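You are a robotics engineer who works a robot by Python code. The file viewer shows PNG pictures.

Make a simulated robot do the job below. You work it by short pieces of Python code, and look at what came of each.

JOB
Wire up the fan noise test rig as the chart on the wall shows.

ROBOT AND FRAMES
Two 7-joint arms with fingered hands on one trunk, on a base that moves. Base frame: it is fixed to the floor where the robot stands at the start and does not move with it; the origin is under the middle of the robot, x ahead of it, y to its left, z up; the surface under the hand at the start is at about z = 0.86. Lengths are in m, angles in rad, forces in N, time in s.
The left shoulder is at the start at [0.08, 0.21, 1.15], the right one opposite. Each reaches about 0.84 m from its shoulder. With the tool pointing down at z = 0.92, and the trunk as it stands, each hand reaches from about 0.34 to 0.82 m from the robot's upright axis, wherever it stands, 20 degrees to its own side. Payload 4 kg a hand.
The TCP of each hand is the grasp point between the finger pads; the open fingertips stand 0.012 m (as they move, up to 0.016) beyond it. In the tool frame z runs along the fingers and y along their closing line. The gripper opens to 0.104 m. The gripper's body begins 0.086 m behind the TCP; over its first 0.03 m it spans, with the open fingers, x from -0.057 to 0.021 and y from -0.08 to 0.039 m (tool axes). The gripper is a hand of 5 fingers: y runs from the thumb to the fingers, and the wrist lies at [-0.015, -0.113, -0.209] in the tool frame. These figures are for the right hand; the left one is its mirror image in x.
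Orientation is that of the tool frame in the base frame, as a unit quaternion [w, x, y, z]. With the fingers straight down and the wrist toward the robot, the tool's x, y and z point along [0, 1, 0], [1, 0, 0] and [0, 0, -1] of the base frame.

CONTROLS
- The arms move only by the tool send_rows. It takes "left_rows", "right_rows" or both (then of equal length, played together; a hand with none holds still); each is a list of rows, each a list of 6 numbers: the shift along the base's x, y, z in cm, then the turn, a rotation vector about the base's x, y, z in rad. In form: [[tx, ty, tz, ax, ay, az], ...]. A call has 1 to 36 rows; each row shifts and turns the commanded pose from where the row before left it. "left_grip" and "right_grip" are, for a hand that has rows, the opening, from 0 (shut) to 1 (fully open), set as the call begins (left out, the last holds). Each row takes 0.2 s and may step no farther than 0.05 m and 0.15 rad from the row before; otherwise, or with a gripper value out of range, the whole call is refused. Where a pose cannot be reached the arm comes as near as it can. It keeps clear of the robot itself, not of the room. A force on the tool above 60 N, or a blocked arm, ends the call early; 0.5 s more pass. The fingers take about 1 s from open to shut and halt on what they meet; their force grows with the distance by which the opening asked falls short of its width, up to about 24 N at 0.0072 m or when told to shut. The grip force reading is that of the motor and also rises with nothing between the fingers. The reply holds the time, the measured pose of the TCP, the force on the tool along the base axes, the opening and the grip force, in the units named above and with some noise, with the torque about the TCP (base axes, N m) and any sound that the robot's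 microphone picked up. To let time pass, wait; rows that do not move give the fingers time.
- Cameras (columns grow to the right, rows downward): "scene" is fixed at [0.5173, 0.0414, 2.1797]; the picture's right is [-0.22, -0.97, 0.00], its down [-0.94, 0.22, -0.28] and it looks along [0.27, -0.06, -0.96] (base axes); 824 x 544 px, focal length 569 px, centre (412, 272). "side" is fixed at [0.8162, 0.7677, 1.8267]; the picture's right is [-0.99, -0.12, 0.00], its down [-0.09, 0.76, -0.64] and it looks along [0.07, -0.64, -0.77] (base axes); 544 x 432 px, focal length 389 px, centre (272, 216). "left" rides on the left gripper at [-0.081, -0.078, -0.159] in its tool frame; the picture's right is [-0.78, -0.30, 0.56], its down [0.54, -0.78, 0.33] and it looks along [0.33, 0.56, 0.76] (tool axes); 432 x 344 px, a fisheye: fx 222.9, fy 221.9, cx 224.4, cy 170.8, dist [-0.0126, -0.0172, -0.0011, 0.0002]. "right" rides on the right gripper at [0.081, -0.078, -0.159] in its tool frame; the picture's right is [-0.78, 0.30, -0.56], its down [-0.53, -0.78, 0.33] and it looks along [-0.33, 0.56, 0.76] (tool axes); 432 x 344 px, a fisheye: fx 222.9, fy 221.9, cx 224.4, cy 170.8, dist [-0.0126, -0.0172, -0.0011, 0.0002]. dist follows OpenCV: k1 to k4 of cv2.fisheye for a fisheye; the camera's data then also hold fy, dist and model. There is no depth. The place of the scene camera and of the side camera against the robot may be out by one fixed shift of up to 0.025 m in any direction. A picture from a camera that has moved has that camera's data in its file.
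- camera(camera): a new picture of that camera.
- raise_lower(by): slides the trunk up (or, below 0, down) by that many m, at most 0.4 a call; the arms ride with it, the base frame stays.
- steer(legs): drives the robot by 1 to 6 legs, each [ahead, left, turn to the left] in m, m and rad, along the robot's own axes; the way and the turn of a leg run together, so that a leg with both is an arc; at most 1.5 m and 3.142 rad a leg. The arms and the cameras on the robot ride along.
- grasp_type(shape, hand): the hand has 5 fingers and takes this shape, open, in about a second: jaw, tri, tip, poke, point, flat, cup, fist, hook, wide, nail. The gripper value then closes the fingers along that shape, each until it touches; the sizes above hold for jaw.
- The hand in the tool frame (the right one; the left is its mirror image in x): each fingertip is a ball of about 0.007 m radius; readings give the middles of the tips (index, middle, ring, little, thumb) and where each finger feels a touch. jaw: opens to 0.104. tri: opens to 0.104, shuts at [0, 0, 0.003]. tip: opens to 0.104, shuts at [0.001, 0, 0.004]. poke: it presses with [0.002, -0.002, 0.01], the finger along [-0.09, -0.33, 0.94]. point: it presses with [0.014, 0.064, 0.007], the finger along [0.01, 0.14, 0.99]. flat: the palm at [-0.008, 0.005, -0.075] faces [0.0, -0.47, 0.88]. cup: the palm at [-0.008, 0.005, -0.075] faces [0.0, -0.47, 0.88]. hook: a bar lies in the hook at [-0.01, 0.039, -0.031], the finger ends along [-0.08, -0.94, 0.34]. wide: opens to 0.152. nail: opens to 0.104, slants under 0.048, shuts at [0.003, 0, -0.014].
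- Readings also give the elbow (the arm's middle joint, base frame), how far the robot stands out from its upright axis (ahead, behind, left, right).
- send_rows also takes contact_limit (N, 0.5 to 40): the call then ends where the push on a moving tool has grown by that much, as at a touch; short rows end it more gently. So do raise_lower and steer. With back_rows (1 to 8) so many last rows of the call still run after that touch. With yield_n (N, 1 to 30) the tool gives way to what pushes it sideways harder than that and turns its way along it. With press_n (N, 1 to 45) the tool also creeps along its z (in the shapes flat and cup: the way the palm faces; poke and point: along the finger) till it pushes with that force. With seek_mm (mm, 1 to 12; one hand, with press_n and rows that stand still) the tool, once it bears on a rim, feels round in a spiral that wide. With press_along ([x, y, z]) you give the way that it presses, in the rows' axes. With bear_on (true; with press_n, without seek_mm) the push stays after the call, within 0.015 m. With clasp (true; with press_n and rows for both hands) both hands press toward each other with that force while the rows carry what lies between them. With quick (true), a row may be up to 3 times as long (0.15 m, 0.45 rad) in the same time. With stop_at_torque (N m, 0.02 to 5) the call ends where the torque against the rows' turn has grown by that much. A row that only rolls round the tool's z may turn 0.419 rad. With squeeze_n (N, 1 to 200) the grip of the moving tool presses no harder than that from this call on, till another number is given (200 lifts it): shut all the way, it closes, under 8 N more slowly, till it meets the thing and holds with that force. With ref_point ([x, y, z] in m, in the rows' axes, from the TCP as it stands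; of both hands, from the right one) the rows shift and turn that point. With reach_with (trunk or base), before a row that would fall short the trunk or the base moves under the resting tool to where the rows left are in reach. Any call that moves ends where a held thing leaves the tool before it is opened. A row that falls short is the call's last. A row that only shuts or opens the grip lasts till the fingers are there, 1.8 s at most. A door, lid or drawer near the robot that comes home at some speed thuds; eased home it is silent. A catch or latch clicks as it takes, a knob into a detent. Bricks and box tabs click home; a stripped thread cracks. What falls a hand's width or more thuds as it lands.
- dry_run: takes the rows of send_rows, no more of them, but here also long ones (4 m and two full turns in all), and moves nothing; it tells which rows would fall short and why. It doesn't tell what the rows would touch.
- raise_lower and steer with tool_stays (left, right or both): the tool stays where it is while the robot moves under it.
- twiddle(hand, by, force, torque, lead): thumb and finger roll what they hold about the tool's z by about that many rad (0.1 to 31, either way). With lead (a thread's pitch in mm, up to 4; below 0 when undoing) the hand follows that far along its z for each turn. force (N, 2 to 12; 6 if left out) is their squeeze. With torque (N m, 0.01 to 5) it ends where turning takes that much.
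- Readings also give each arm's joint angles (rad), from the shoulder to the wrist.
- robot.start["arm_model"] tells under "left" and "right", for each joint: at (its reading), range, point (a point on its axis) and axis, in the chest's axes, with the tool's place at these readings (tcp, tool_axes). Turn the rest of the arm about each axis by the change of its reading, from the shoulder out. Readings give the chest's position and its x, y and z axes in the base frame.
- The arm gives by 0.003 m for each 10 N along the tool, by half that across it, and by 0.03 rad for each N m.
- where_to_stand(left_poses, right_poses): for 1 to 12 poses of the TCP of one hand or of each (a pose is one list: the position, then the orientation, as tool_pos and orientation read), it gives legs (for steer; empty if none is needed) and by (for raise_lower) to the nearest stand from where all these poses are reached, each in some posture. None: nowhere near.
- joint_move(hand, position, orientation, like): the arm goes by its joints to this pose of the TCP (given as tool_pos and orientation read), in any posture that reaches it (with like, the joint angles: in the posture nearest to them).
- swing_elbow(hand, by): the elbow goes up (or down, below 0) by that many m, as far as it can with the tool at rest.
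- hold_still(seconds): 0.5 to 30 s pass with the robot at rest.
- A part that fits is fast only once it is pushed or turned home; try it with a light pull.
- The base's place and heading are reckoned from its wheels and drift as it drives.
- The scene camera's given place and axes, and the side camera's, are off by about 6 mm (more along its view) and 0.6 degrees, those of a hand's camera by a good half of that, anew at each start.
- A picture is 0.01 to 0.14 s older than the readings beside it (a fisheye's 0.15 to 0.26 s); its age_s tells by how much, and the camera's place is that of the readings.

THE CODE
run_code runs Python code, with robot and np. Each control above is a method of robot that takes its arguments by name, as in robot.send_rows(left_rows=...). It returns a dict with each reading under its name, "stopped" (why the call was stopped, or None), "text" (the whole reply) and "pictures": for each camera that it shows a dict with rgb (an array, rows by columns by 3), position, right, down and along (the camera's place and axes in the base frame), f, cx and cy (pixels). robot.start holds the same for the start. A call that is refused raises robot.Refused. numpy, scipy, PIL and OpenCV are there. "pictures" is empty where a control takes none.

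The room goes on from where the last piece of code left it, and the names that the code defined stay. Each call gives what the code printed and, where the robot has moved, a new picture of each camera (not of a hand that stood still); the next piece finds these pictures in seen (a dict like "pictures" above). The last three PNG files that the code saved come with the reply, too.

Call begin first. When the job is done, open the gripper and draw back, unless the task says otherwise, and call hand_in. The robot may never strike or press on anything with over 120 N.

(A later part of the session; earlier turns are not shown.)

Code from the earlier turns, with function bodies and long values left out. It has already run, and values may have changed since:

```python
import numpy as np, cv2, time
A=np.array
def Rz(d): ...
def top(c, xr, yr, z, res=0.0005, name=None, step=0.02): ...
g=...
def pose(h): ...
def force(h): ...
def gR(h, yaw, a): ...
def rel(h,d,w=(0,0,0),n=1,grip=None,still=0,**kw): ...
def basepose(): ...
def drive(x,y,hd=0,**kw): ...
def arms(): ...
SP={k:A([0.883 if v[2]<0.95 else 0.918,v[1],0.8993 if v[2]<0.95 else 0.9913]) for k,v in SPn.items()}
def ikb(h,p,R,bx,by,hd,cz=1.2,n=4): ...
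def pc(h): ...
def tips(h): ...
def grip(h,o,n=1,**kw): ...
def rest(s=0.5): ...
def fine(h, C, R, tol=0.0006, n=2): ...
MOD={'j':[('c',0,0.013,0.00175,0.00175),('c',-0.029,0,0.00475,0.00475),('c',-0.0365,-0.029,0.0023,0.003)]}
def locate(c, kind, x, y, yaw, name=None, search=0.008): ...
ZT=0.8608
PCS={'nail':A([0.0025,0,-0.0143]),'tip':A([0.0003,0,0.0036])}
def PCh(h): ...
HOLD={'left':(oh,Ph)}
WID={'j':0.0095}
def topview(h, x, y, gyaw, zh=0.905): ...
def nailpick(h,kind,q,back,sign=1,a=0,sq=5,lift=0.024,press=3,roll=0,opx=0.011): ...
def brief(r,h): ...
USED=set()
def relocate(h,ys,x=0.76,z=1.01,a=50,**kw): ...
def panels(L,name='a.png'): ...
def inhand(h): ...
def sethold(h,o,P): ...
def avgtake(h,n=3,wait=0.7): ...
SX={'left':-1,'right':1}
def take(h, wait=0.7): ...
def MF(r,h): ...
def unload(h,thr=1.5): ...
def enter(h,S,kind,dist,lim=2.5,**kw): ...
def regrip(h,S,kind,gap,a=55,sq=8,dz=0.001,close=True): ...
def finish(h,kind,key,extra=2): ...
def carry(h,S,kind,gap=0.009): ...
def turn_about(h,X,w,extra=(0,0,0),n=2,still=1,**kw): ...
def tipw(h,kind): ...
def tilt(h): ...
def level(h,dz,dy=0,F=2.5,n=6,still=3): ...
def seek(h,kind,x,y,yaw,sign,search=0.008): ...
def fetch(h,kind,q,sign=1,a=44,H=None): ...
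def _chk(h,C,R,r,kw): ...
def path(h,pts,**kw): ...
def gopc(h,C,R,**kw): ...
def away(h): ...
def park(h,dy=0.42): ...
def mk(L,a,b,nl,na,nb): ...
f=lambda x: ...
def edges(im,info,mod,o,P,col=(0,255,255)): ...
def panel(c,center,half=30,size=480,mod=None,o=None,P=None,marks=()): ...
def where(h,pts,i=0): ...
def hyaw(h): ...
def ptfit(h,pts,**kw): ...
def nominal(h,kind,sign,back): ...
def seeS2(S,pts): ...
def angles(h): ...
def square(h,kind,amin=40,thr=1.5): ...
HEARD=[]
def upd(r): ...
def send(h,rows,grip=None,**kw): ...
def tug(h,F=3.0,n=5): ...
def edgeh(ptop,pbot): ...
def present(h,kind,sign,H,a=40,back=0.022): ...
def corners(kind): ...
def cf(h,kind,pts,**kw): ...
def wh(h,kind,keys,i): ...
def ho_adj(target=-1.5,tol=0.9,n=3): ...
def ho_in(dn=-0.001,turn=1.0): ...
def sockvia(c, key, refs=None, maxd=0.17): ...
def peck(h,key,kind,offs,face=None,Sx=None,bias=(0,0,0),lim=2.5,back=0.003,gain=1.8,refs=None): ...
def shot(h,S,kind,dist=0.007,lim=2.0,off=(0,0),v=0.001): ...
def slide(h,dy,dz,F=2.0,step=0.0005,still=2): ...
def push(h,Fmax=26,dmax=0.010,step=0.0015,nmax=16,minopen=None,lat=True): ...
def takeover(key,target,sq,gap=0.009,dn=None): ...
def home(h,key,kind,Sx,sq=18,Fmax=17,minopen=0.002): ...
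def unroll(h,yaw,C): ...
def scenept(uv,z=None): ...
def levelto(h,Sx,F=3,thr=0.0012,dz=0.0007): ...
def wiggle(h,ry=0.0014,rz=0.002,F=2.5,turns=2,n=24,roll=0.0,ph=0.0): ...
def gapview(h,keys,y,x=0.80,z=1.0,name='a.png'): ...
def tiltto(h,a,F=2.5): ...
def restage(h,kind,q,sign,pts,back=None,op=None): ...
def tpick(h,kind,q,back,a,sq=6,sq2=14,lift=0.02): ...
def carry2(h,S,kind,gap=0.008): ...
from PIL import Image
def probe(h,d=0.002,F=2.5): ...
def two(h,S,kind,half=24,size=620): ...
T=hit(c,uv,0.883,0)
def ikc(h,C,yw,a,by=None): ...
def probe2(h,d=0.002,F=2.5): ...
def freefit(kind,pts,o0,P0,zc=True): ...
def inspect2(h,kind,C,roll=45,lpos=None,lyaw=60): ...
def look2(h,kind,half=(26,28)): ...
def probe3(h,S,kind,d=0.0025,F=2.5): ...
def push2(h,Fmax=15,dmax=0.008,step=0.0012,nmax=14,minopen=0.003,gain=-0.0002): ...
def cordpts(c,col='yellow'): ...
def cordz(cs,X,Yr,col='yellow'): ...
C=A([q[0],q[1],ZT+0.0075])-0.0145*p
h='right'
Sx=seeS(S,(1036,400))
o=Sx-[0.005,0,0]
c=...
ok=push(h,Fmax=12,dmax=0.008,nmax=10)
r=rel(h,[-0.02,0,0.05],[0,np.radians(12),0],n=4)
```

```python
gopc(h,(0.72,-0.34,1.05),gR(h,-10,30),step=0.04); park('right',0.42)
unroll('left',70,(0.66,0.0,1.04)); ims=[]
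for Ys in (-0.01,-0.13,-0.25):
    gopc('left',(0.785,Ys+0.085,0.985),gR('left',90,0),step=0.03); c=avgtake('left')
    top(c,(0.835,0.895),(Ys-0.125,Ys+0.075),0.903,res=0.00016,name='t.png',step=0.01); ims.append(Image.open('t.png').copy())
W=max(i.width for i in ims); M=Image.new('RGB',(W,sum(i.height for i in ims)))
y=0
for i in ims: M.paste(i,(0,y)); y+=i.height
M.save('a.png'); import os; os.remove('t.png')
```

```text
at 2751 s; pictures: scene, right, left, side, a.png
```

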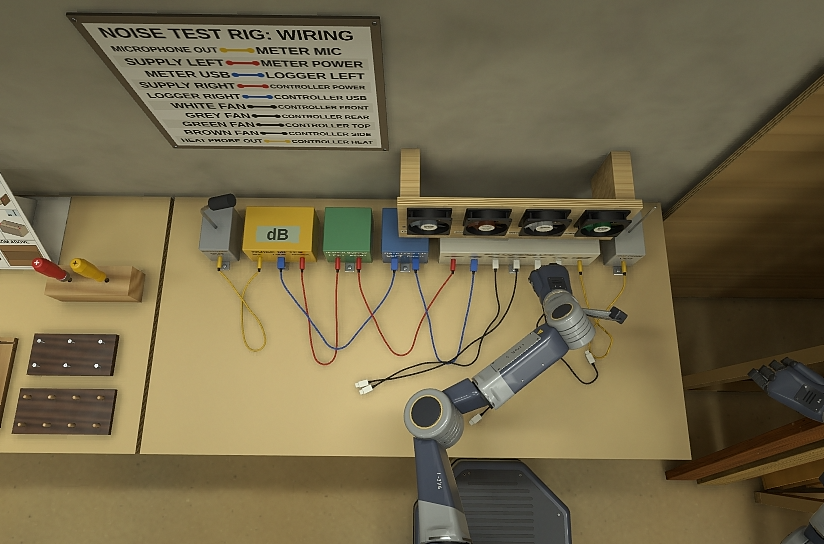

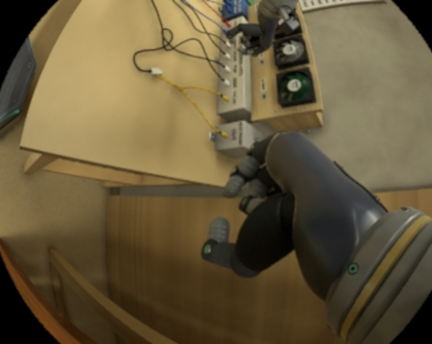

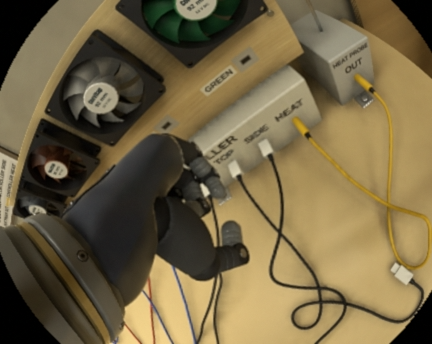

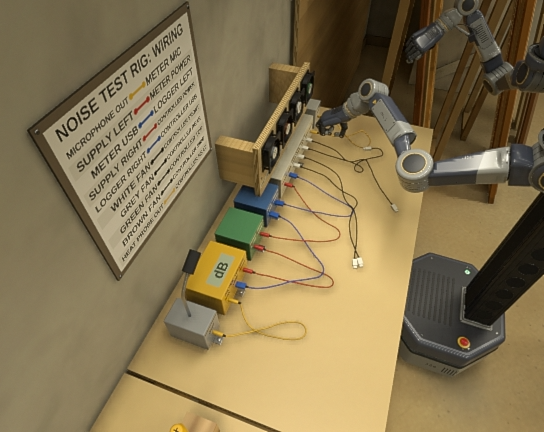

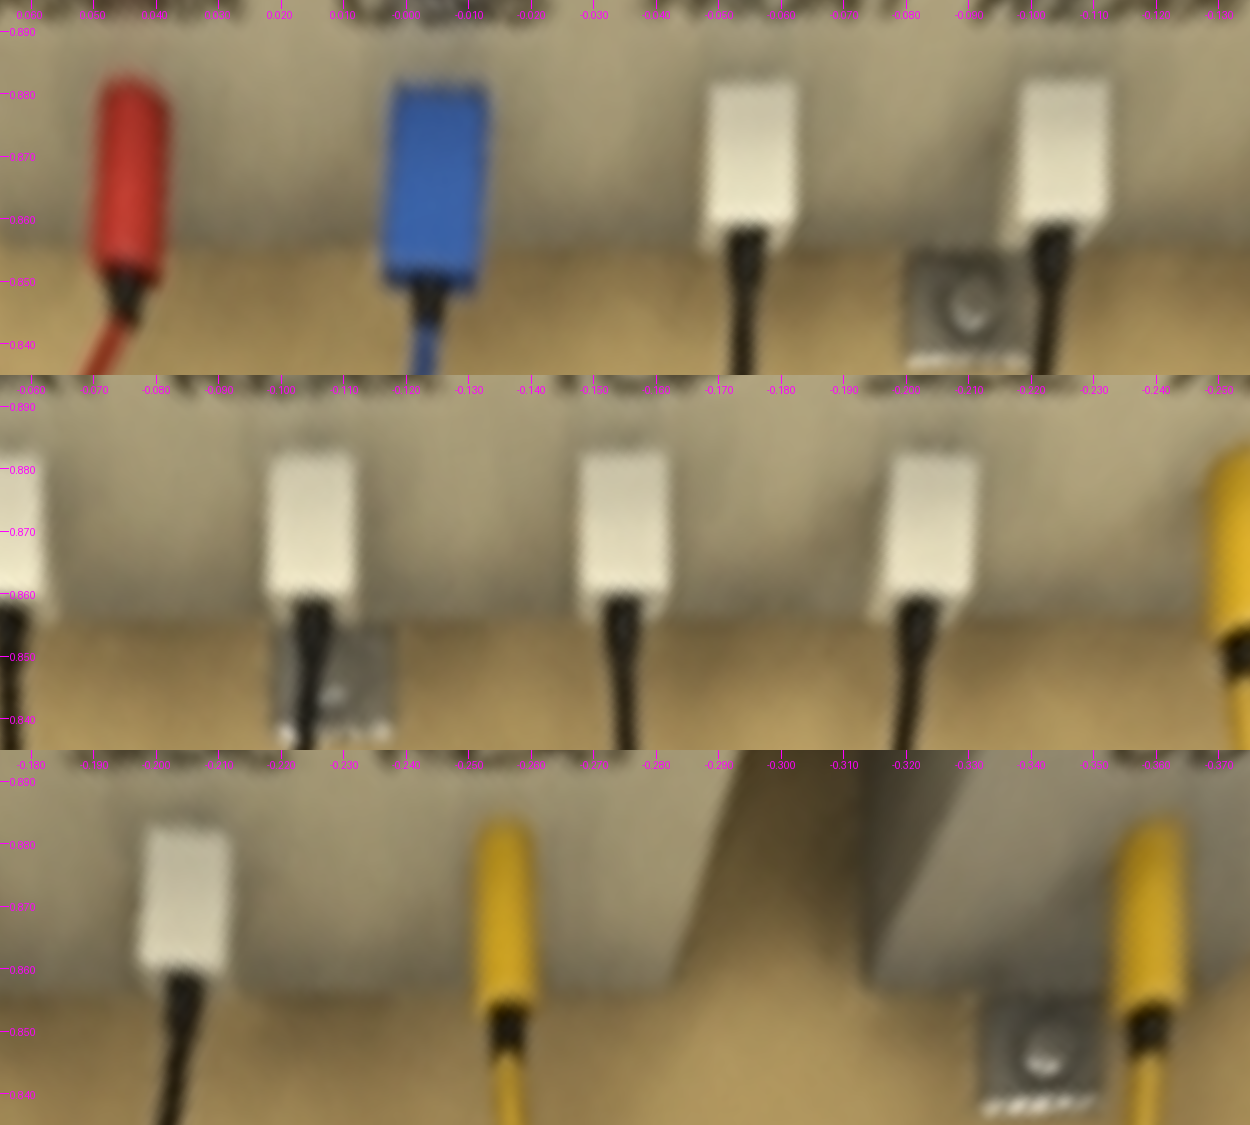

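```python
def ikx(h,C,yw,a,by,cz=1.217):
    R=gR(h,yw,a); s,q,e=ikb(h,A(C)-R@PCh(h),R,0.141,by,0,cz=cz,n=6); return s,q.tolist(),e.tolist()
for dy in (0.05,-0.05,-0.15,-0.25):
    print('dy',dy,'ins',ikx('right',(0.90,dy,0.995),0,85,0))
    for X,Z,yw in ((0.76,1.02,0),(0.76,1.02,20),(0.72,1.02,20)):
        print('    H',X,yw,'R',ikx('right',(X-0.016,dy,Z),yw,85,0),'L',ikx('left',(X,dy,Z),yw,0,0)[0])
```

```text
dy 0.05 ins (0.77, [0.06, 1.0, -1.06, 0.8, -0.28, 0.03, -0.43], [0.47, -0.25, 1.04])
    H 0.76 0 R (0.98, [0.44, 0.85, -1.46, 1.59, -0.36, -0.45, -0.32], [0.42, -0.33, 1.01]) L 0.63
    H 0.76 20 R (0.9, [0.56, 1.12, -1.66, 1.47, 0.59, 0.06, -0.99], [0.45, -0.38, 1.08]) L 0.55
    H 0.72 20 R (0.92, [0.65, 1.01, -1.65, 1.63, 0.51, -0.04, -1.03], [0.42, -0.39, 1.05]) L 0.52
dy -0.05 ins (0.91, [0.39, 1.08, -1.41, 0.94, 0.28, 0.13, -0.74], [0.46, -0.34, 1.07])
    H 0.76 0 R (0.86, [0.68, 0.47, -1.11, 1.71, 0.73, -0.41, -1.8], [0.32, -0.31, 0.94]) L 0.52
    H 0.76 20 R (0.9, [-0.04, 0.41, 0.08, 1.52, -1.89, 1.1, 0.5], [0.33, -0.21, 0.93]) L 0.55
    H 0.72 20 R (0.88, [-0.05, 0.29, 0.08, 1.68, -1.9, 1.11, 0.54], [0.29, -0.21, 0.92]) L 0.47
dy -0.15 ins (0.91, [0.02, 0.74, 0.16, 0.95, -1.88, 0.82, 0.26], [0.41, -0.22, 0.98])
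    H 0.76 0 R (0.82, [0.02, 0.27, 0.15, 1.71, -2.04, 0.93, 0.62], [0.29, -0.21, 0.92]) L 0.02
    H 0.76 20 R (0.67, [0.22, 0.46, 0.08, 1.46, -1.77, 1.34, 0.42], [0.34, -0.24, 0.93]) L 0.55
    H 0.72 20 R (0.63, [0.23, 0.34, 0.09, 1.62, -1.77, 1.37, 0.46], [0.31, -0.23, 0.92]) L 0.47
dy -0.25 ins (0.79, [0.23, 0.82, 0.16, 0.82, -1.81, 1.0, 0.17], [0.43, -0.26, 0.99])
    H 0.76 0 R (0.82, [0.28, 0.36, 0.18, 1.6, -1.89, 1.19, 0.49], [0.31, -0.24, 0.93]) L -0.15
    H 0.76 20 R (0.49, [0.51, 0.57, -0.02, 1.29, -1.65, 1.51, 0.35], [0.35, -0.29, 0.95]) L -0.01
    H 0.72 20 R (0.45, [1.21, 1.54, -2.12, 1.45, 0.47, 0.85, -0.64], [0.32, -0.51, 1.21]) L 0.38
at 2751 s; pictures: none, as the robot has not moved
```

```python
gopc('left',(0.66,0.0,1.05),gR('left',60,10),step=0.04,astep=0.14); park('left',0.40)
drive(0.162,-0.005,0)
r_,cs=relocate('right',(-0.16,0.0),x=0.76,z=1.03,a=70); print(basepose()); arms()
c=topview('left',0.585,0.24,105); g.c=c
top(c,(0.5,0.75),(0.0,0.33),ZT+0.004,res=0.0003,name='a.png')
Image.fromarray(cs[0]['rgb']).resize((1080,860),Image.LANCZOS).save('b.png')
```

```text
base [ 0.1592 -0.0022  0.0901] None
low elbow [ 0.3318 -0.3535  0.9692]
low elbow [ 0.3873 -0.2989  0.9706]
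reloc n=6 shift mm [ 0.6 -0.6 -0.1] turn deg -0.06 rms px 0.12 ['BROWN', 'GREEN', 'GREY', 'WHITE']
[ 0.1584 -0.0023  0.15  ]
left tcp [0.591 0.405 1.09 ] elbow [0.254 0.477 1.089] q [1.466, 1.171, -0.895, 1.768, 1.548, -1.581, -1.044]
right tcp [ 0.777 -0.002  1.026] elbow [ 0.387 -0.299  0.971] q [0.436, 0.635, -0.951, 1.648, 0.597, -0.696, -1.384]
chest [0.1524 0.0076 1.2198] base [ 0.1584 -0.0023  0.15  ]
low elbow [0.2325 0.3328 0.947 ]
at 2767 s; pictures: scene, right, left, side, a.png, b.png
```

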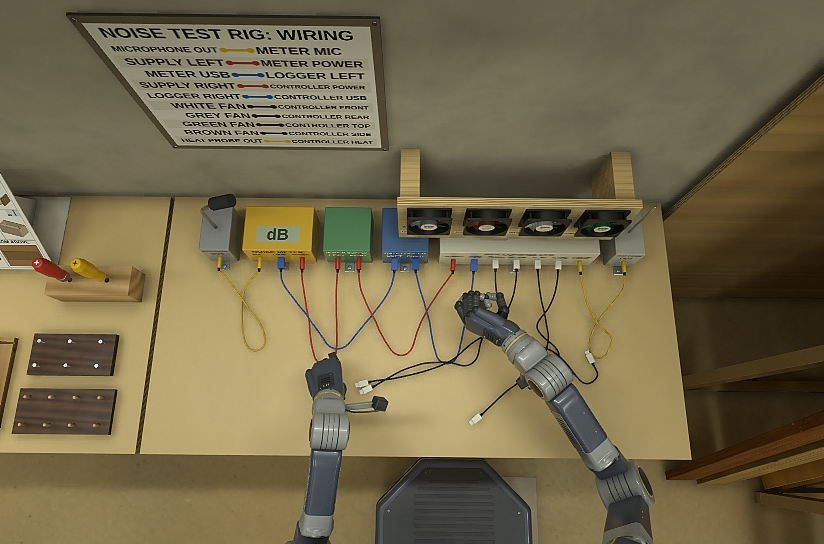

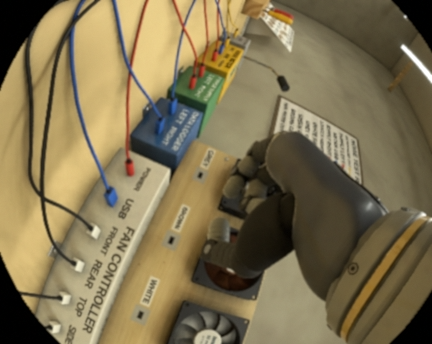

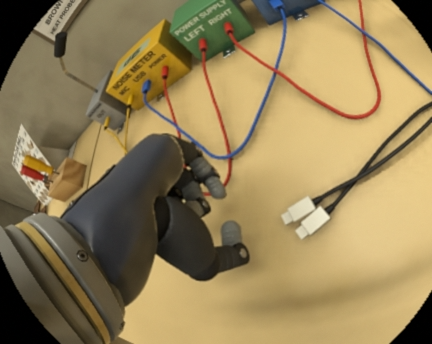

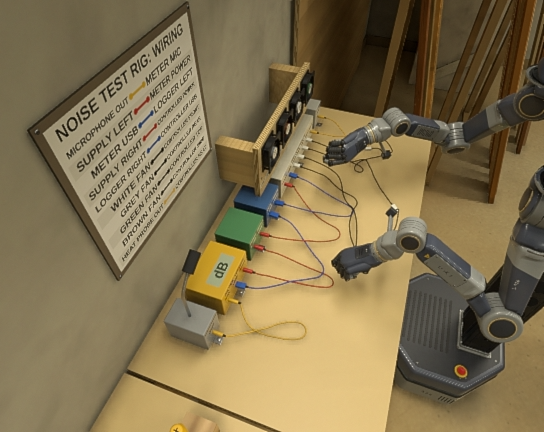

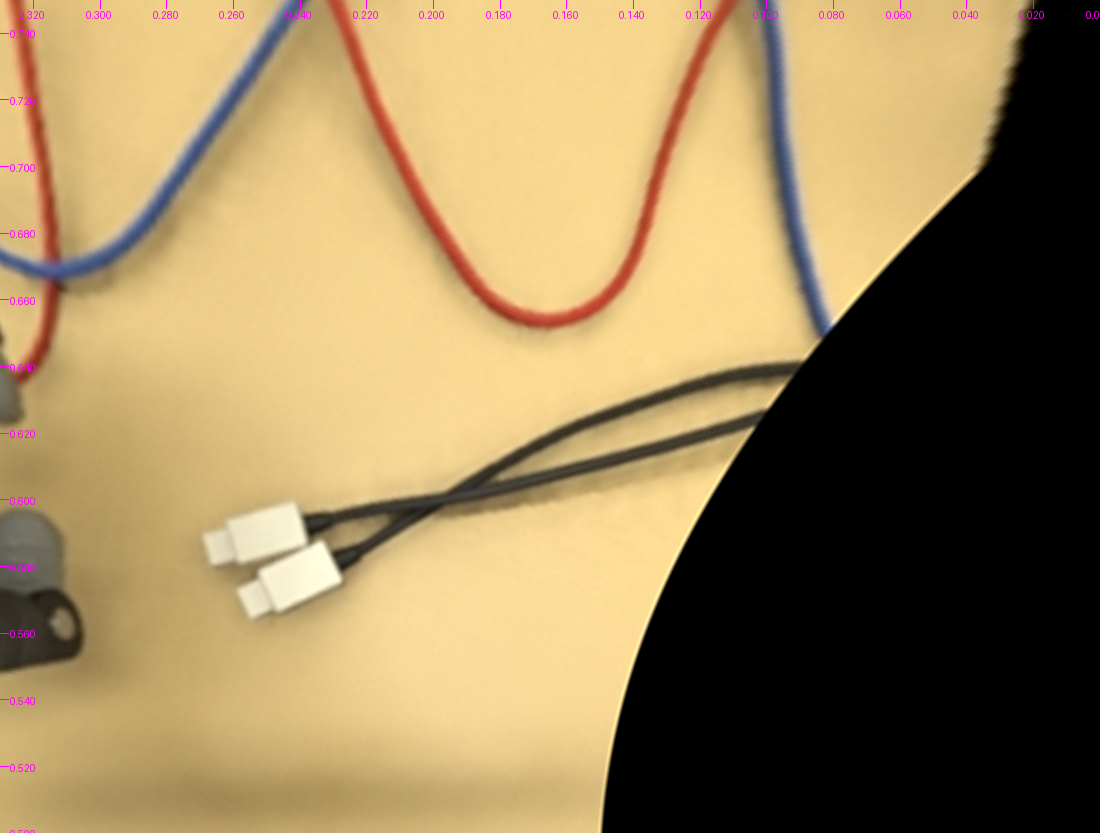

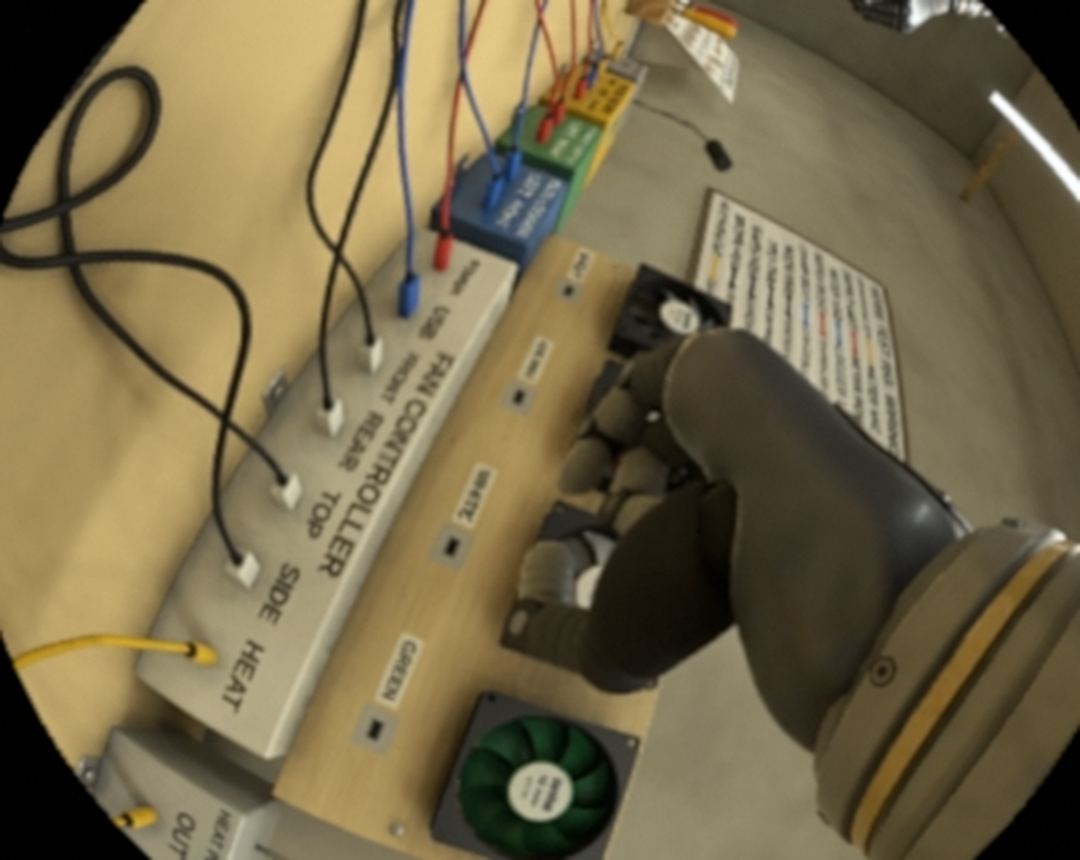

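```python
park('right',0.40); h='left'
qa=locate(c,'f',0.5875,0.2605,103,search=0.004); qb=locate(c,'f',0.572,0.250,117,search=0.004)
R=gR(h,90,0); gopc(h,(0.575,0.275,0.95),R,step=0.02)
r=upd(robot.grasp_type(shape='poke',hand='left')); T=tips(h); print(((T-pc(h))*1e3).round(1))
off=T[np.argmin(T[:,2])]-pc(h); print(np.argmin(T[:,2]),off)
gopc(h,A([0.5735,0.2685,ZT+0.007+0.015])-off,R,step=0.015); fine(h,A([0.5735,0.2685,ZT+0.007+0.015])-off,R); print(tips(h).round(4))
c=take(h); top(c,(0.53,0.65),(0.2,0.32),ZT+0.004,res=0.0002,name='a.png',step=0.01)
```

```text
plug front [0.5866 0.2591] yaw 104.9 cost 991
plug front [0.5719 0.2488] yaw 115.8 cost 721
low elbow [0.2439 0.3584 0.9622]
Traceback (most recent call last):
  File "code288", line 4, in <module>
    r=upd(robot.grasp_type(shape='poke',hand='left')); T=tips(h); print(((T-pc(h))*1e3).round(1))
                                                                            ~~^^^
  File "code31", line 91, in PCh
    def PCh(h): return PCS[g.st[h+'_shape']]*A([1 if h=='right' else -1,1,1])
                       ~~~^^^^^^^^^^^^^^^^^^
KeyError: 'poke'
at 2773 s; pictures: scene, right, left, side
```

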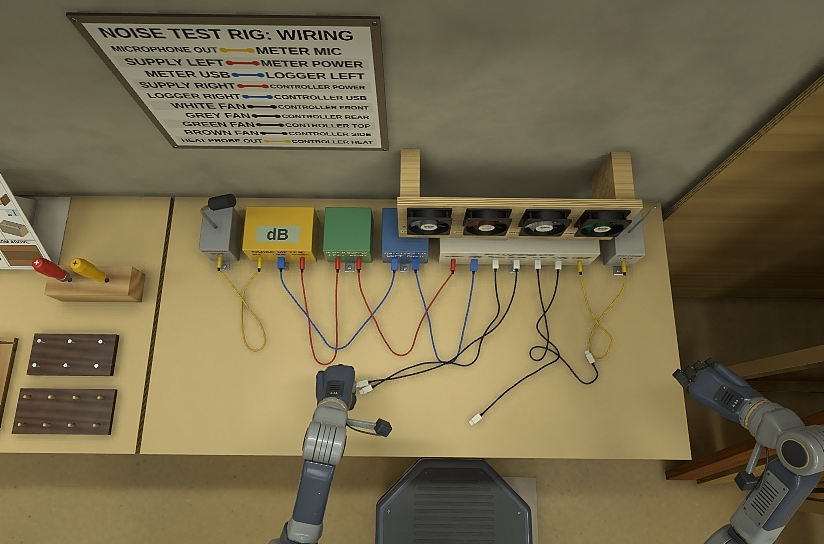

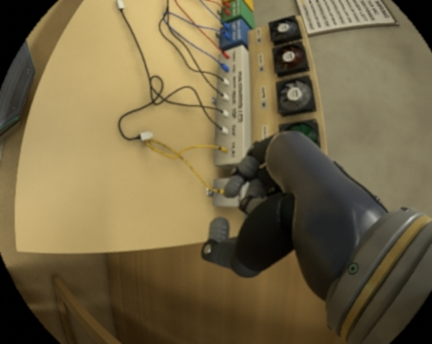

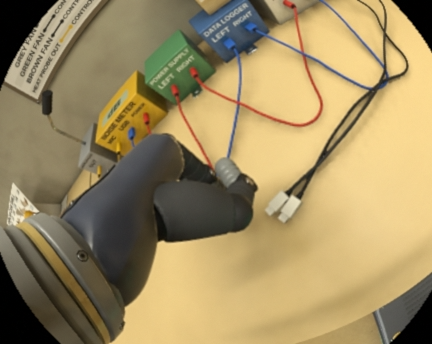

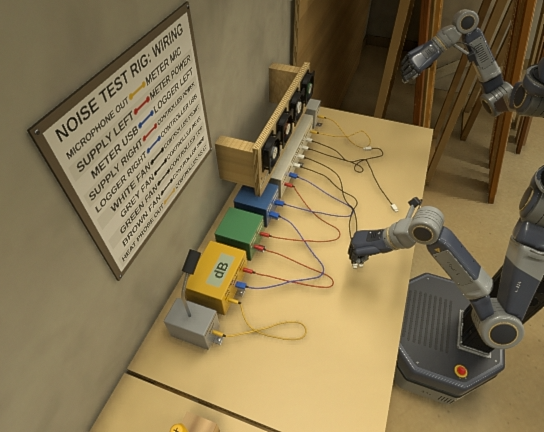

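```python
print(PCS); p_,R_=pose(h); Tt=(tips(h)-p_)@R_; print((Tt*1e3).round(1))
k=np.argmax(Tt[:,2]); PCS['poke']=Tt[k]*A([-1,1,1]); print(k,pc(h),tips(h)[k])
C=A([0.5725,0.2675,ZT+0.007+0.015]); gopc(h,C,R,step=0.015); fine(h,C,R); print(tips(h).round(4))
c=take(h); top(c,(0.53,0.65),(0.2,0.32),ZT+0.004,res=0.0002,name='a.png',step=0.01)
```

```text
{'nail': array([ 0.0025,  0.    , -0.0143]), 'tip': array([0.0003, 0.    , 0.0036])}
[[ -2.    4.    3.4]
 [-11.6   1.3 -38.7]]
0 [0.5794 0.2756 0.9341] [0.5794 0.2756 0.9341]
low elbow [0.21   0.3116 0.9395]
Traceback (most recent call last):
  File "code289", line 3, in <module>
    C=A([0.5725,0.2675,ZT+0.007+0.015]); gopc(h,C,R,step=0.015); fine(h,C,R); print(tips(h).round(4))
                                                                                    ^^^^^^^^^^^^^
AttributeError: 'tuple' object has no attribute 'round'. Did you mean: 'count'?
at 2777 s; pictures: scene, left, side
```

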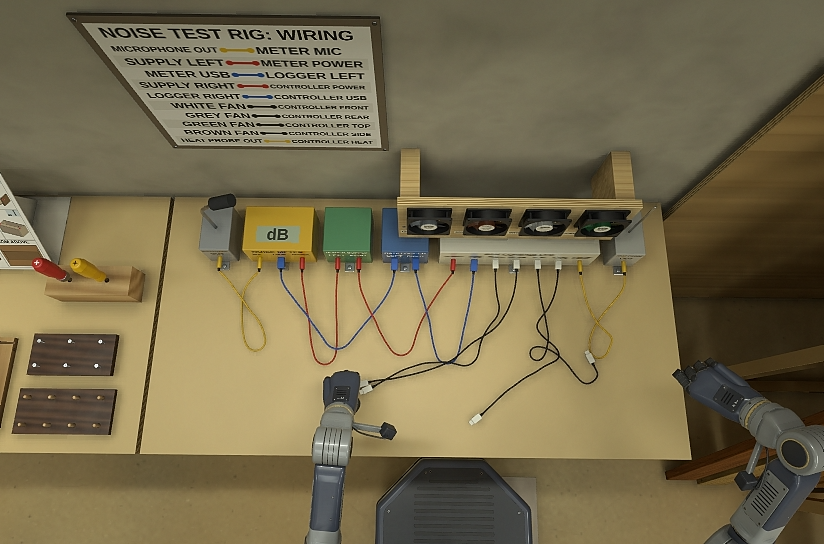

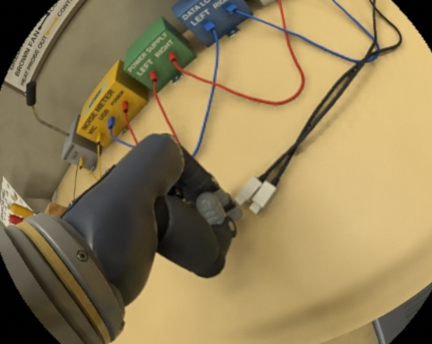

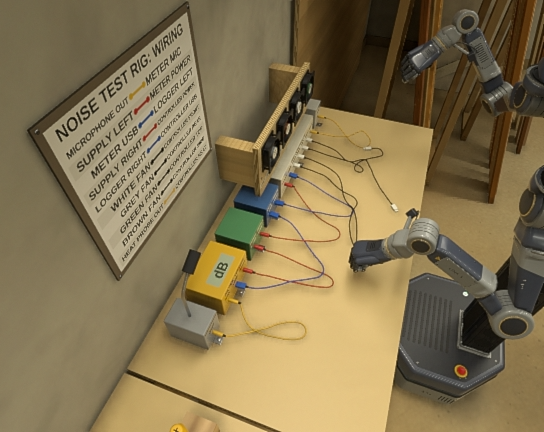

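```python
r=rel(h,[0,0,-0.018],n=9,contact_limit=2); print(pc(h),r['stopped']); rel(h,[0,0,0.001],still=1); z=max(pc(h)[2],ZT+0.0075); print(z)
path(h,[((x,y,z),R) for x,y in [(0.585,0.2625),(0.605,0.257),(0.625,0.247),(0.642,0.232)]],step=0.005,contact_limit=6); brief(g.st,h)
rel(h,[-0.004,0.003,0.03],n=3); gopc(h,(0.60,0.28,0.95),R,step=0.03)
r=upd(robot.grasp_type(shape='nail',hand='left')); grip(h,0.23,2)
c=topview('left',0.595,0.23,100); g.c=c; top(c,(0.5,0.72),(0.08,0.33),ZT+0.004,res=0.0003,name='a.png')
```

```text
[0.5734 0.2688 0.8676] stopped in row 9 (left hand): the force on the tool changed by as much as was asked; the commanded pose now lies on the row's line, as far along as the tool got
0.8683
low elbow [0.2833 0.3539 0.9593]
  tipz 0.8712 0.9144 open 0.0000 gf 0.0 F [ 0.7  0.2 -0.6] touch i[-4.9  3.3 11.6]
low elbow [0.2729 0.388  0.9796]
low elbow [0.2494 0.3525 0.9566]
at 2791 s; pictures: scene, left, side, a.png
```

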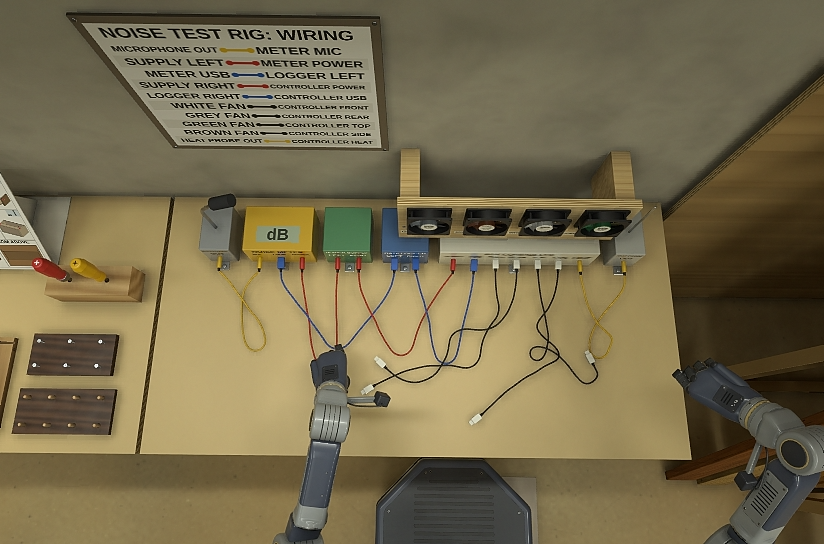

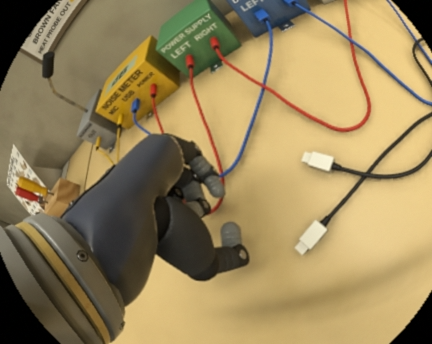

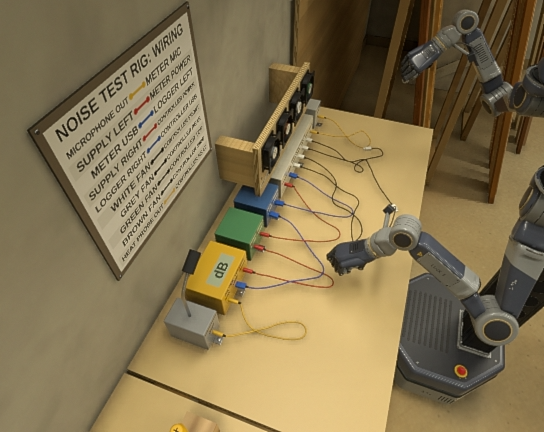

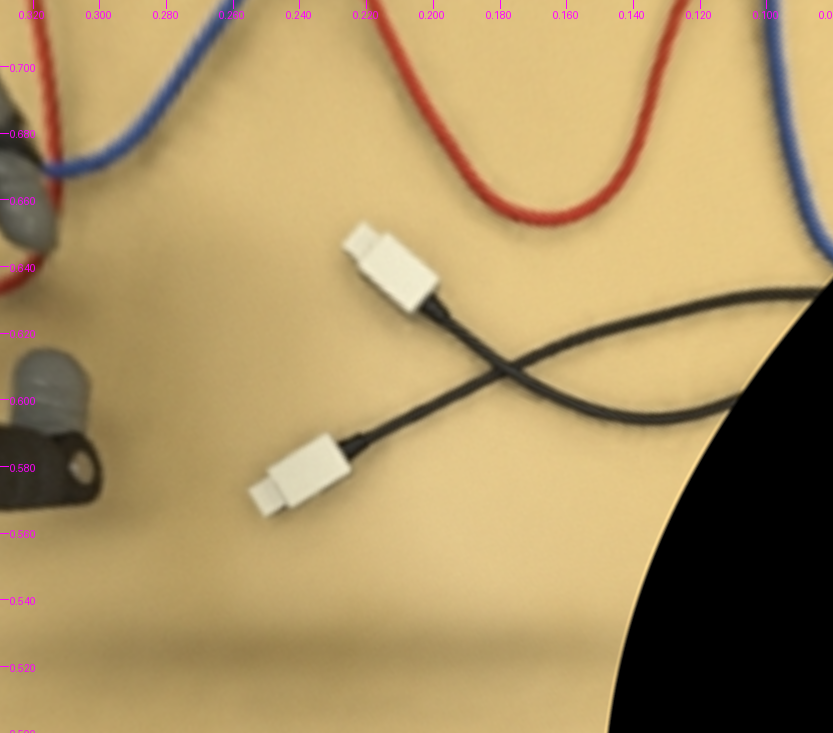

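```python
gopc('left',(0.6,0.33,1.02),gR('left',60,10),step=0.04); park('left',0.40)
drive(0.162,0.20,0); h='right'
r_,cs=relocate('right',(0.0,0.11),x=0.78,z=1.02,a=75); print(basepose())
S=SP['GREY']; R=gR(h,0,85); grip(h,0.1,2)
gopc(h,S+[-0.06,0.002,0.002],R,step=0.015); arms()
r=rel(h,[0.046,0,0],n=23,contact_limit=2.5); print(((pc(h)-S)*1e3).round(1),r['stopped']); brief(r,h); arms()
c=avgtake(h); o=S-[0.0,0,0]; panels([panel(c,o-[0.01,0,0],40,700,MOD['f'],o,np.eye(3),[S])])
rel(h,[-0.05,0,0],n=5)
```

```text
base [0.1604 0.1951 0.15  ] None
low elbow [ 0.3245 -0.1499  0.9615]
low elbow [ 0.3527 -0.1234  0.9622]
reloc n=5 shift mm [-0.7 -4.2  0.2] turn deg -0.16 rms px 0.51 ['BROWN', 'GREY', 'WHITE']
[0.1605 0.1973 0.3075]
low elbow [ 0.3907 -0.1144  0.9805]
left tcp [0.591 0.601 1.09 ] elbow [0.255 0.674 1.082] q [1.468, 1.134, -0.866, 1.796, 1.529, -1.614, -1.044]
right tcp [0.871 0.113 0.996] elbow [ 0.391 -0.114  0.981] q [0.527, 0.674, -0.923, 1.232, 1.632, -0.351, -2.609]
chest [0.1609 0.208  1.2207] base [0.1605 0.1973 0.3075]
[-15.7   3.7   3.9] None
  tipz 0.9952 0.9939 open 0.0113 gf 0.0 F [ 0.  -0.4 -0.8] touch -
left tcp [0.59  0.601 1.09 ] elbow [0.255 0.674 1.082] q [1.468, 1.134, -0.866, 1.796, 1.529, -1.616, -1.044]
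right tcp [0.917 0.112 0.997] elbow [ 0.424 -0.095  0.995] q [0.356, 0.771, -0.752, 0.998, 1.81, -0.401, -2.824]
chest [0.1608 0.2078 1.2207] base [0.1605 0.1973 0.3075]
at 2813 s; pictures: scene, right, left, side, a.png
```

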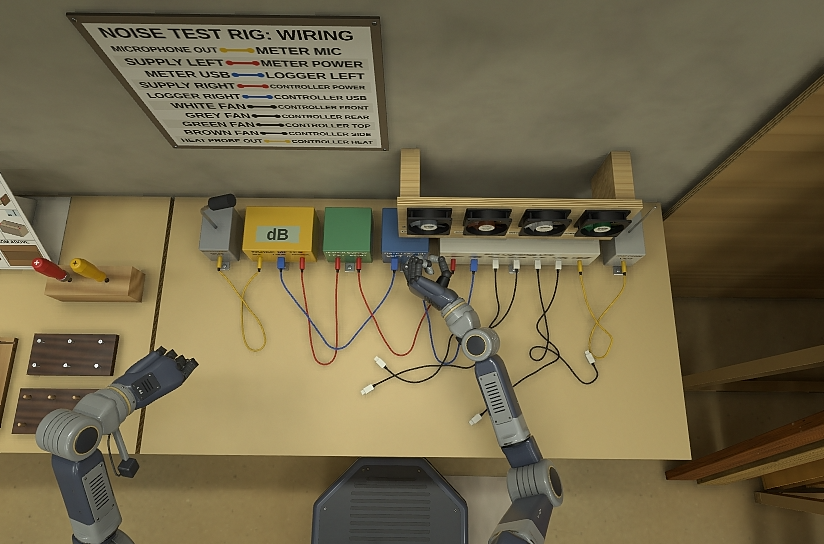

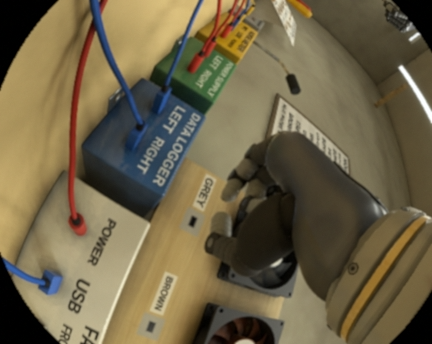

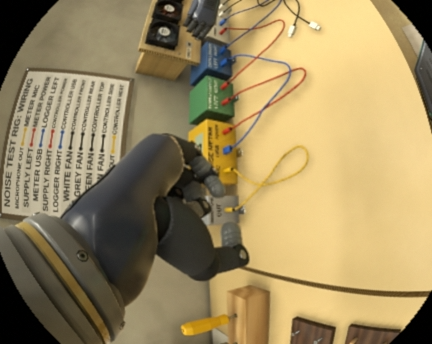

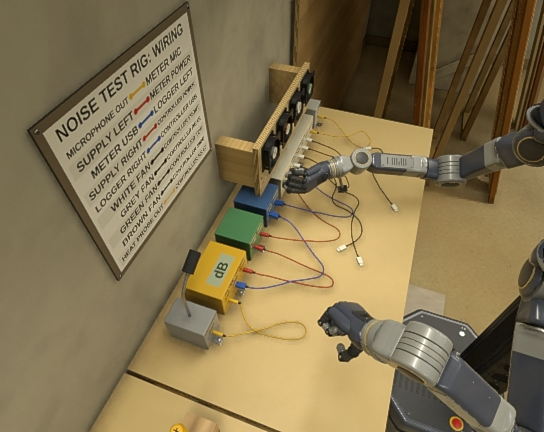

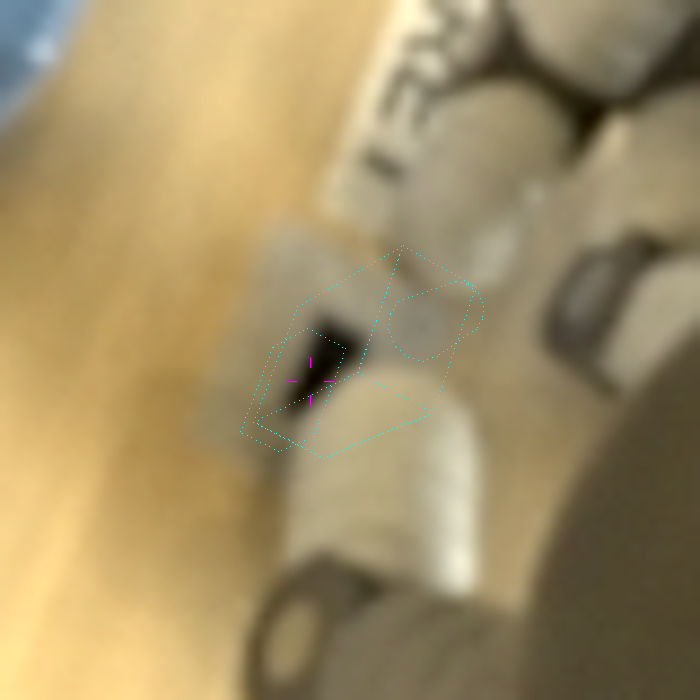

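```python
print(A(robot.start['arm_model']['right']['range']).round(2).tolist())
gopc('right',(0.74,0.03,1.06),gR('right',0,75),step=0.03); gopc('right',(0.66,-0.09,1.11),gR('right',0,65),step=0.04)
def give2(h,q,back=0.003,sq=10):
    nailpick(h,'f',q,back,sign=-1,lift=0,opx=0.010)
    o=A([q[0],q[1],ZT+0.004]); P=Rz(q[2]); sethold(h,o,P); oo,PP=HOLD[h]; oo[1]-=(oo-back*PP[:,0])[1]+0.001
    print('axis from pinch',(P.T@(inhand(h)[0]-pc(h))*1e3).round(1))
    r=rel(h,[0,0,0.02],n=4); brief(r,h); r=grip(h,0,2,squeeze_n=sq); brief(r,h)
q=seek('left','f',0.645,0.218,49,-1,search=0.01); print(q)
give2('left',q)
path('left',[((0.66,0.21,0.93),gR('left',42,0)),((0.71,0.17,0.99),gR('left',25,0)),((0.755,0.14,1.02),gR('left',10,0))],step=0.015); brief(g.st,'left')
def rcv_pose(gv,rc,back=0.018,a=85,dn=0.0005):
    o,P=inhand(gv); R=P@gR(rc,0,a); return o-back*P[:,0]+0.0015*SX[rc]*P[:,1]+dn*P[:,2],R,P
C,RR,P=rcv_pose('left','right')
gopc('right',C+P@A([-0.085,0,0.04]),RR,grip=(WID['f']+0.011)/0.104,step=0.025); gopc('right',C+P@A([-0.04,0,0.02]),RR,step=0.012); brief(g.st,'right'); arms()
def look3(gv,rc,half=(26,26)):
    cr=avgtake(rc); cl=avgtake(gv,wait=0); o,P=inhand(gv); g.c2=(cr,cl)
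    panels([panel(cr,o-0.008*P[:,0],half[0],620,MOD['f'],o,P),panel(cl,o-0.008*P[:,0],half[1],620,MOD['f'],o,P)])
    wh(gv,'f',['blob','r+b','r-b','r-t','f+b','f-b','n+b','n-b'],0); wh(gv,'f',['blob','r+t','r-t','r+b','f+t','f-t','n+t','n-t'],1)
look3('left','right')
```

```text
[[-1.87, 1.87], [-1.15, 2.16], [-2.57, 2.57], [0.03, 2.57], [-2.86, 2.86], [-2.01, 2.01], [-3.0, 3.0]]
low elbow [ 0.3118 -0.1649  0.9704]
plug front [0.6435 0.219 ] yaw 47.8 cost 198
[ 0.6435  0.219  47.8099]
  tipz 0.8678 0.8678 open 0.0234 gf 0.1 F [ 0.2 -0.3  3.2] touch i[-5.2 13.4 -6.9]
  tipz 0.8675 0.8678 open 0.0098 gf 4.8 F [0.6 1.1 3.9] touch i[-2.5  8.9 -9.5] t[ -3.7  -8.2 -13.8]
axis from pinch [ 4.7  1.  -2.5]
  tipz 0.8837 0.8854 open 0.0094 gf 5.1 F [ 0.3 -0.1 -0.4] touch i[ -2.9   6.9 -13.1] t[ -3.6  -8.6 -14.6]
  tipz 0.8854 0.8863 open 0.0091 gf 9.8 F [ 0.3 -0.5  0.3] touch i[ -1.    6.4 -11.1] t[ -2.2  -8.7 -12.3]
  tipz 1.0187 1.0205 open 0.0080 gf 10.4 F [-0.7  0.4  0.2] touch i[ -1.6   4.9 -10.4] t[ -2.   -9.4 -12.6]
low elbow [ 0.241 -0.067  0.924]
low elbow [ 0.2816 -0.1078  0.9368]
  tipz 1.0394 1.0376 open 0.0237 gf 0.0 F [-0.2  0.6 -0.1] touch i[-0.1 -0.5 -9.8] t[ -0.7  -5.  -12.9]
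left tcp [0.758 0.14  1.006] elbow [0.533 0.431 1.134] q [0.023, 1.323, -0.974, 0.801, 1.398, -1.323, -0.763]
right tcp [0.717 0.136 1.04 ] elbow [ 0.282 -0.108  0.937] q [1.023, 0.367, -1.201, 1.843, 1.304, -0.684, -2.349]
chest [0.1607 0.2057 1.2202] base [0.1605 0.1973 0.3075]
0 {'blob': (377, 276), 'r+b': (358, 186), 'r-b': (293, 330), 'r-t': (384, 378), 'f+b': (272, 254), 'f-b': (212, 387), 'n+b': (254, 301), 'n-b': (210, 399)}
1 {'blob': (1121, 211), 'r+t': (1106, 295), 'r-t': (1039, 124), 'r+b': (1166, 320), 'f+t': (844, 449), 'f-t': (789, 281), 'n+t': (763, 484), 'n-t': (724, 359)}
at 2841 s; pictures: scene, right, left, side, b.png, a.png
```

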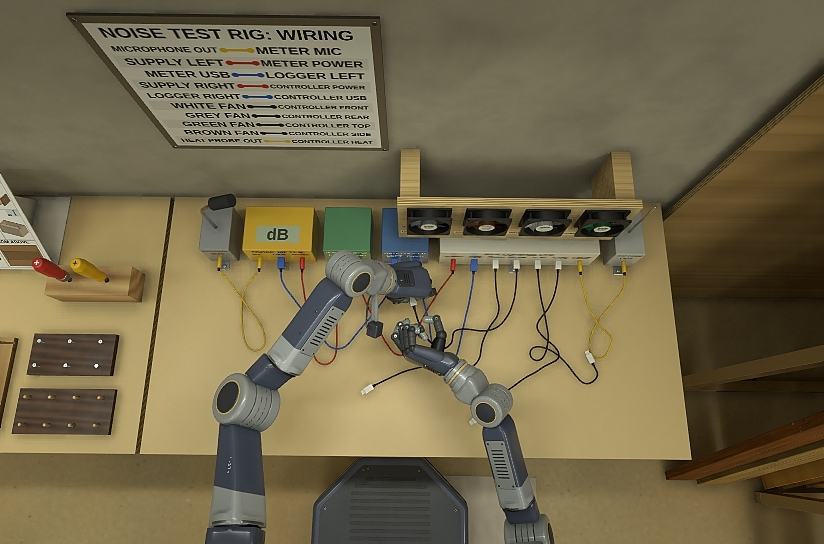

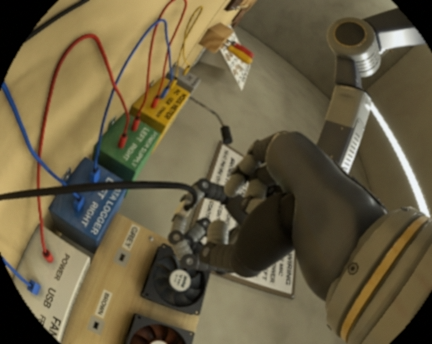

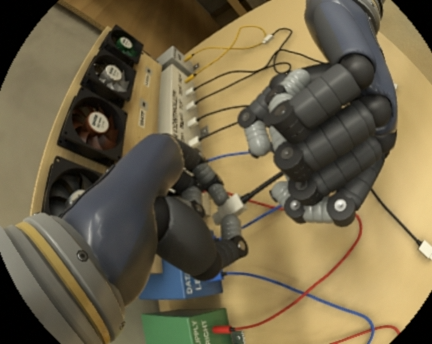

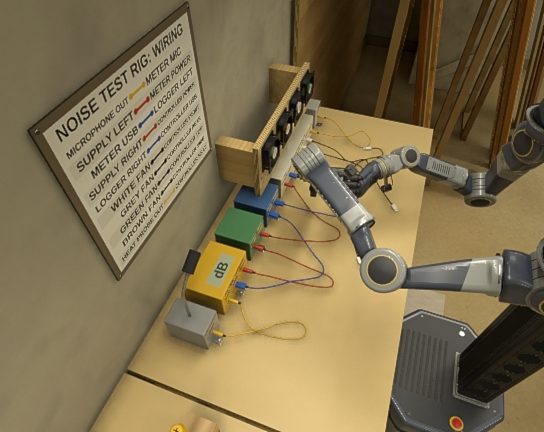

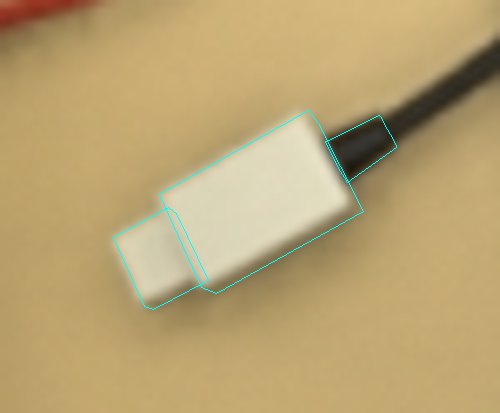

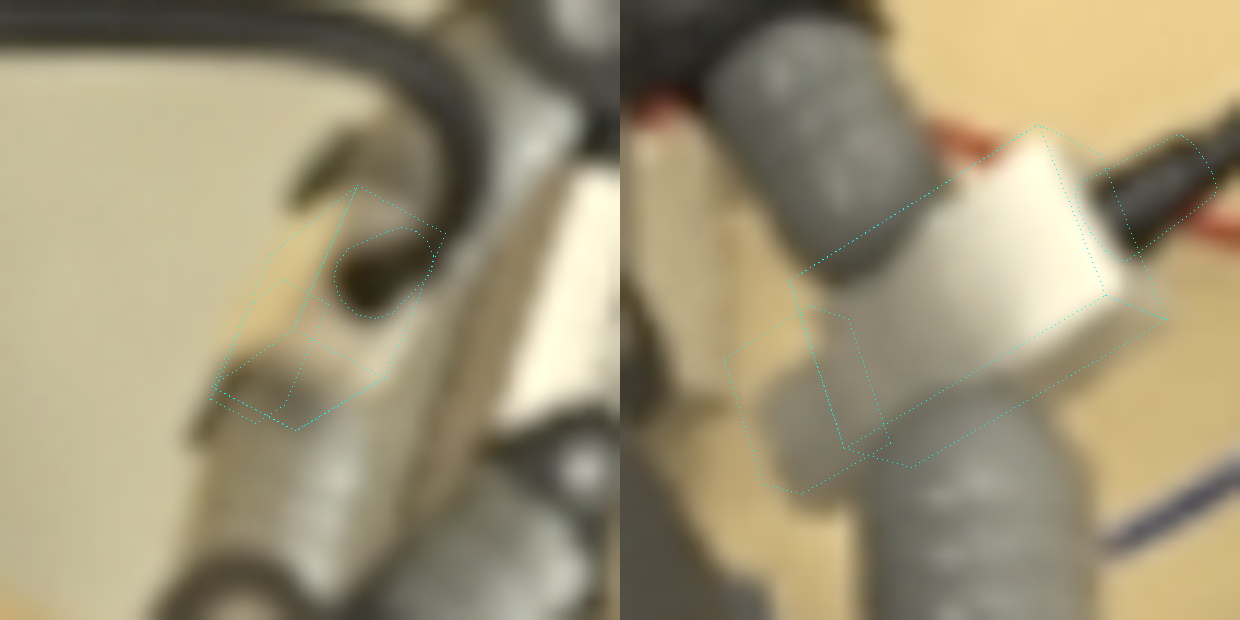

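```python
cf('left','f',[('blob',(368,283)),('r-t',(385,382)),('r-b',(295,337)),('r-t',(1042,130)),('r+t',(1118,296)),('f-t',(812,300)),('n-t',(755,385)),('n+t',(797,515))],sp=(0.003,0.002,0.002),sa=(8,6))
o,P=inhand('left'); print('giver pinch in plug',(P.T@(pc('left')-o)*1e3).round(1),angles('left'))
C,RR,P=rcv_pose('left','right',back=0.0185,a=84)
gopc('right',C+P@A([-0.014,0,0.005]),RR,step=0.008); rest(0.4)
r=gopc('right',C+P@A([-0.003,0,0]),RR,step=0.003,contact_limit=2.5); print(r['stopped'])
def off3(gv,rc):
    o,P=inhand(gv); return (P.T@(pc(rc)-o)*1e3).round(1)
look3('left','right'); print('rcv pinch in plug',off3('left','right')); brief(g.st,'left'); brief(g.st,'right')
```

```text
pt fit shift [-0.5  0.8 -1.7] pitch,yaw,roll [ 4.3  3.4 -3. ] res px [ 0.5 -0.5 -0.2 -0.3 -0.3 -0.3 -0.5 -0.2  0.  -0.2 -0.4  0.3 -0.3  0.1  0.4 -0.7]
giver pinch in plug [-4.6 -2.   4.1] [-3.9 13.9 -2.6]
low elbow [ 0.3247 -0.1373  0.9556]
Traceback (most recent call last):
  File "code293", line 4, in <module>
    gopc('right',C+P@A([-0.014,0,0.005]),RR,step=0.008); rest(0.4)
                                                         ~~~~^^^^^
Refused: 0.4 is not a number from 0.5 to 30
at 2842 s; pictures: scene, right, side
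```

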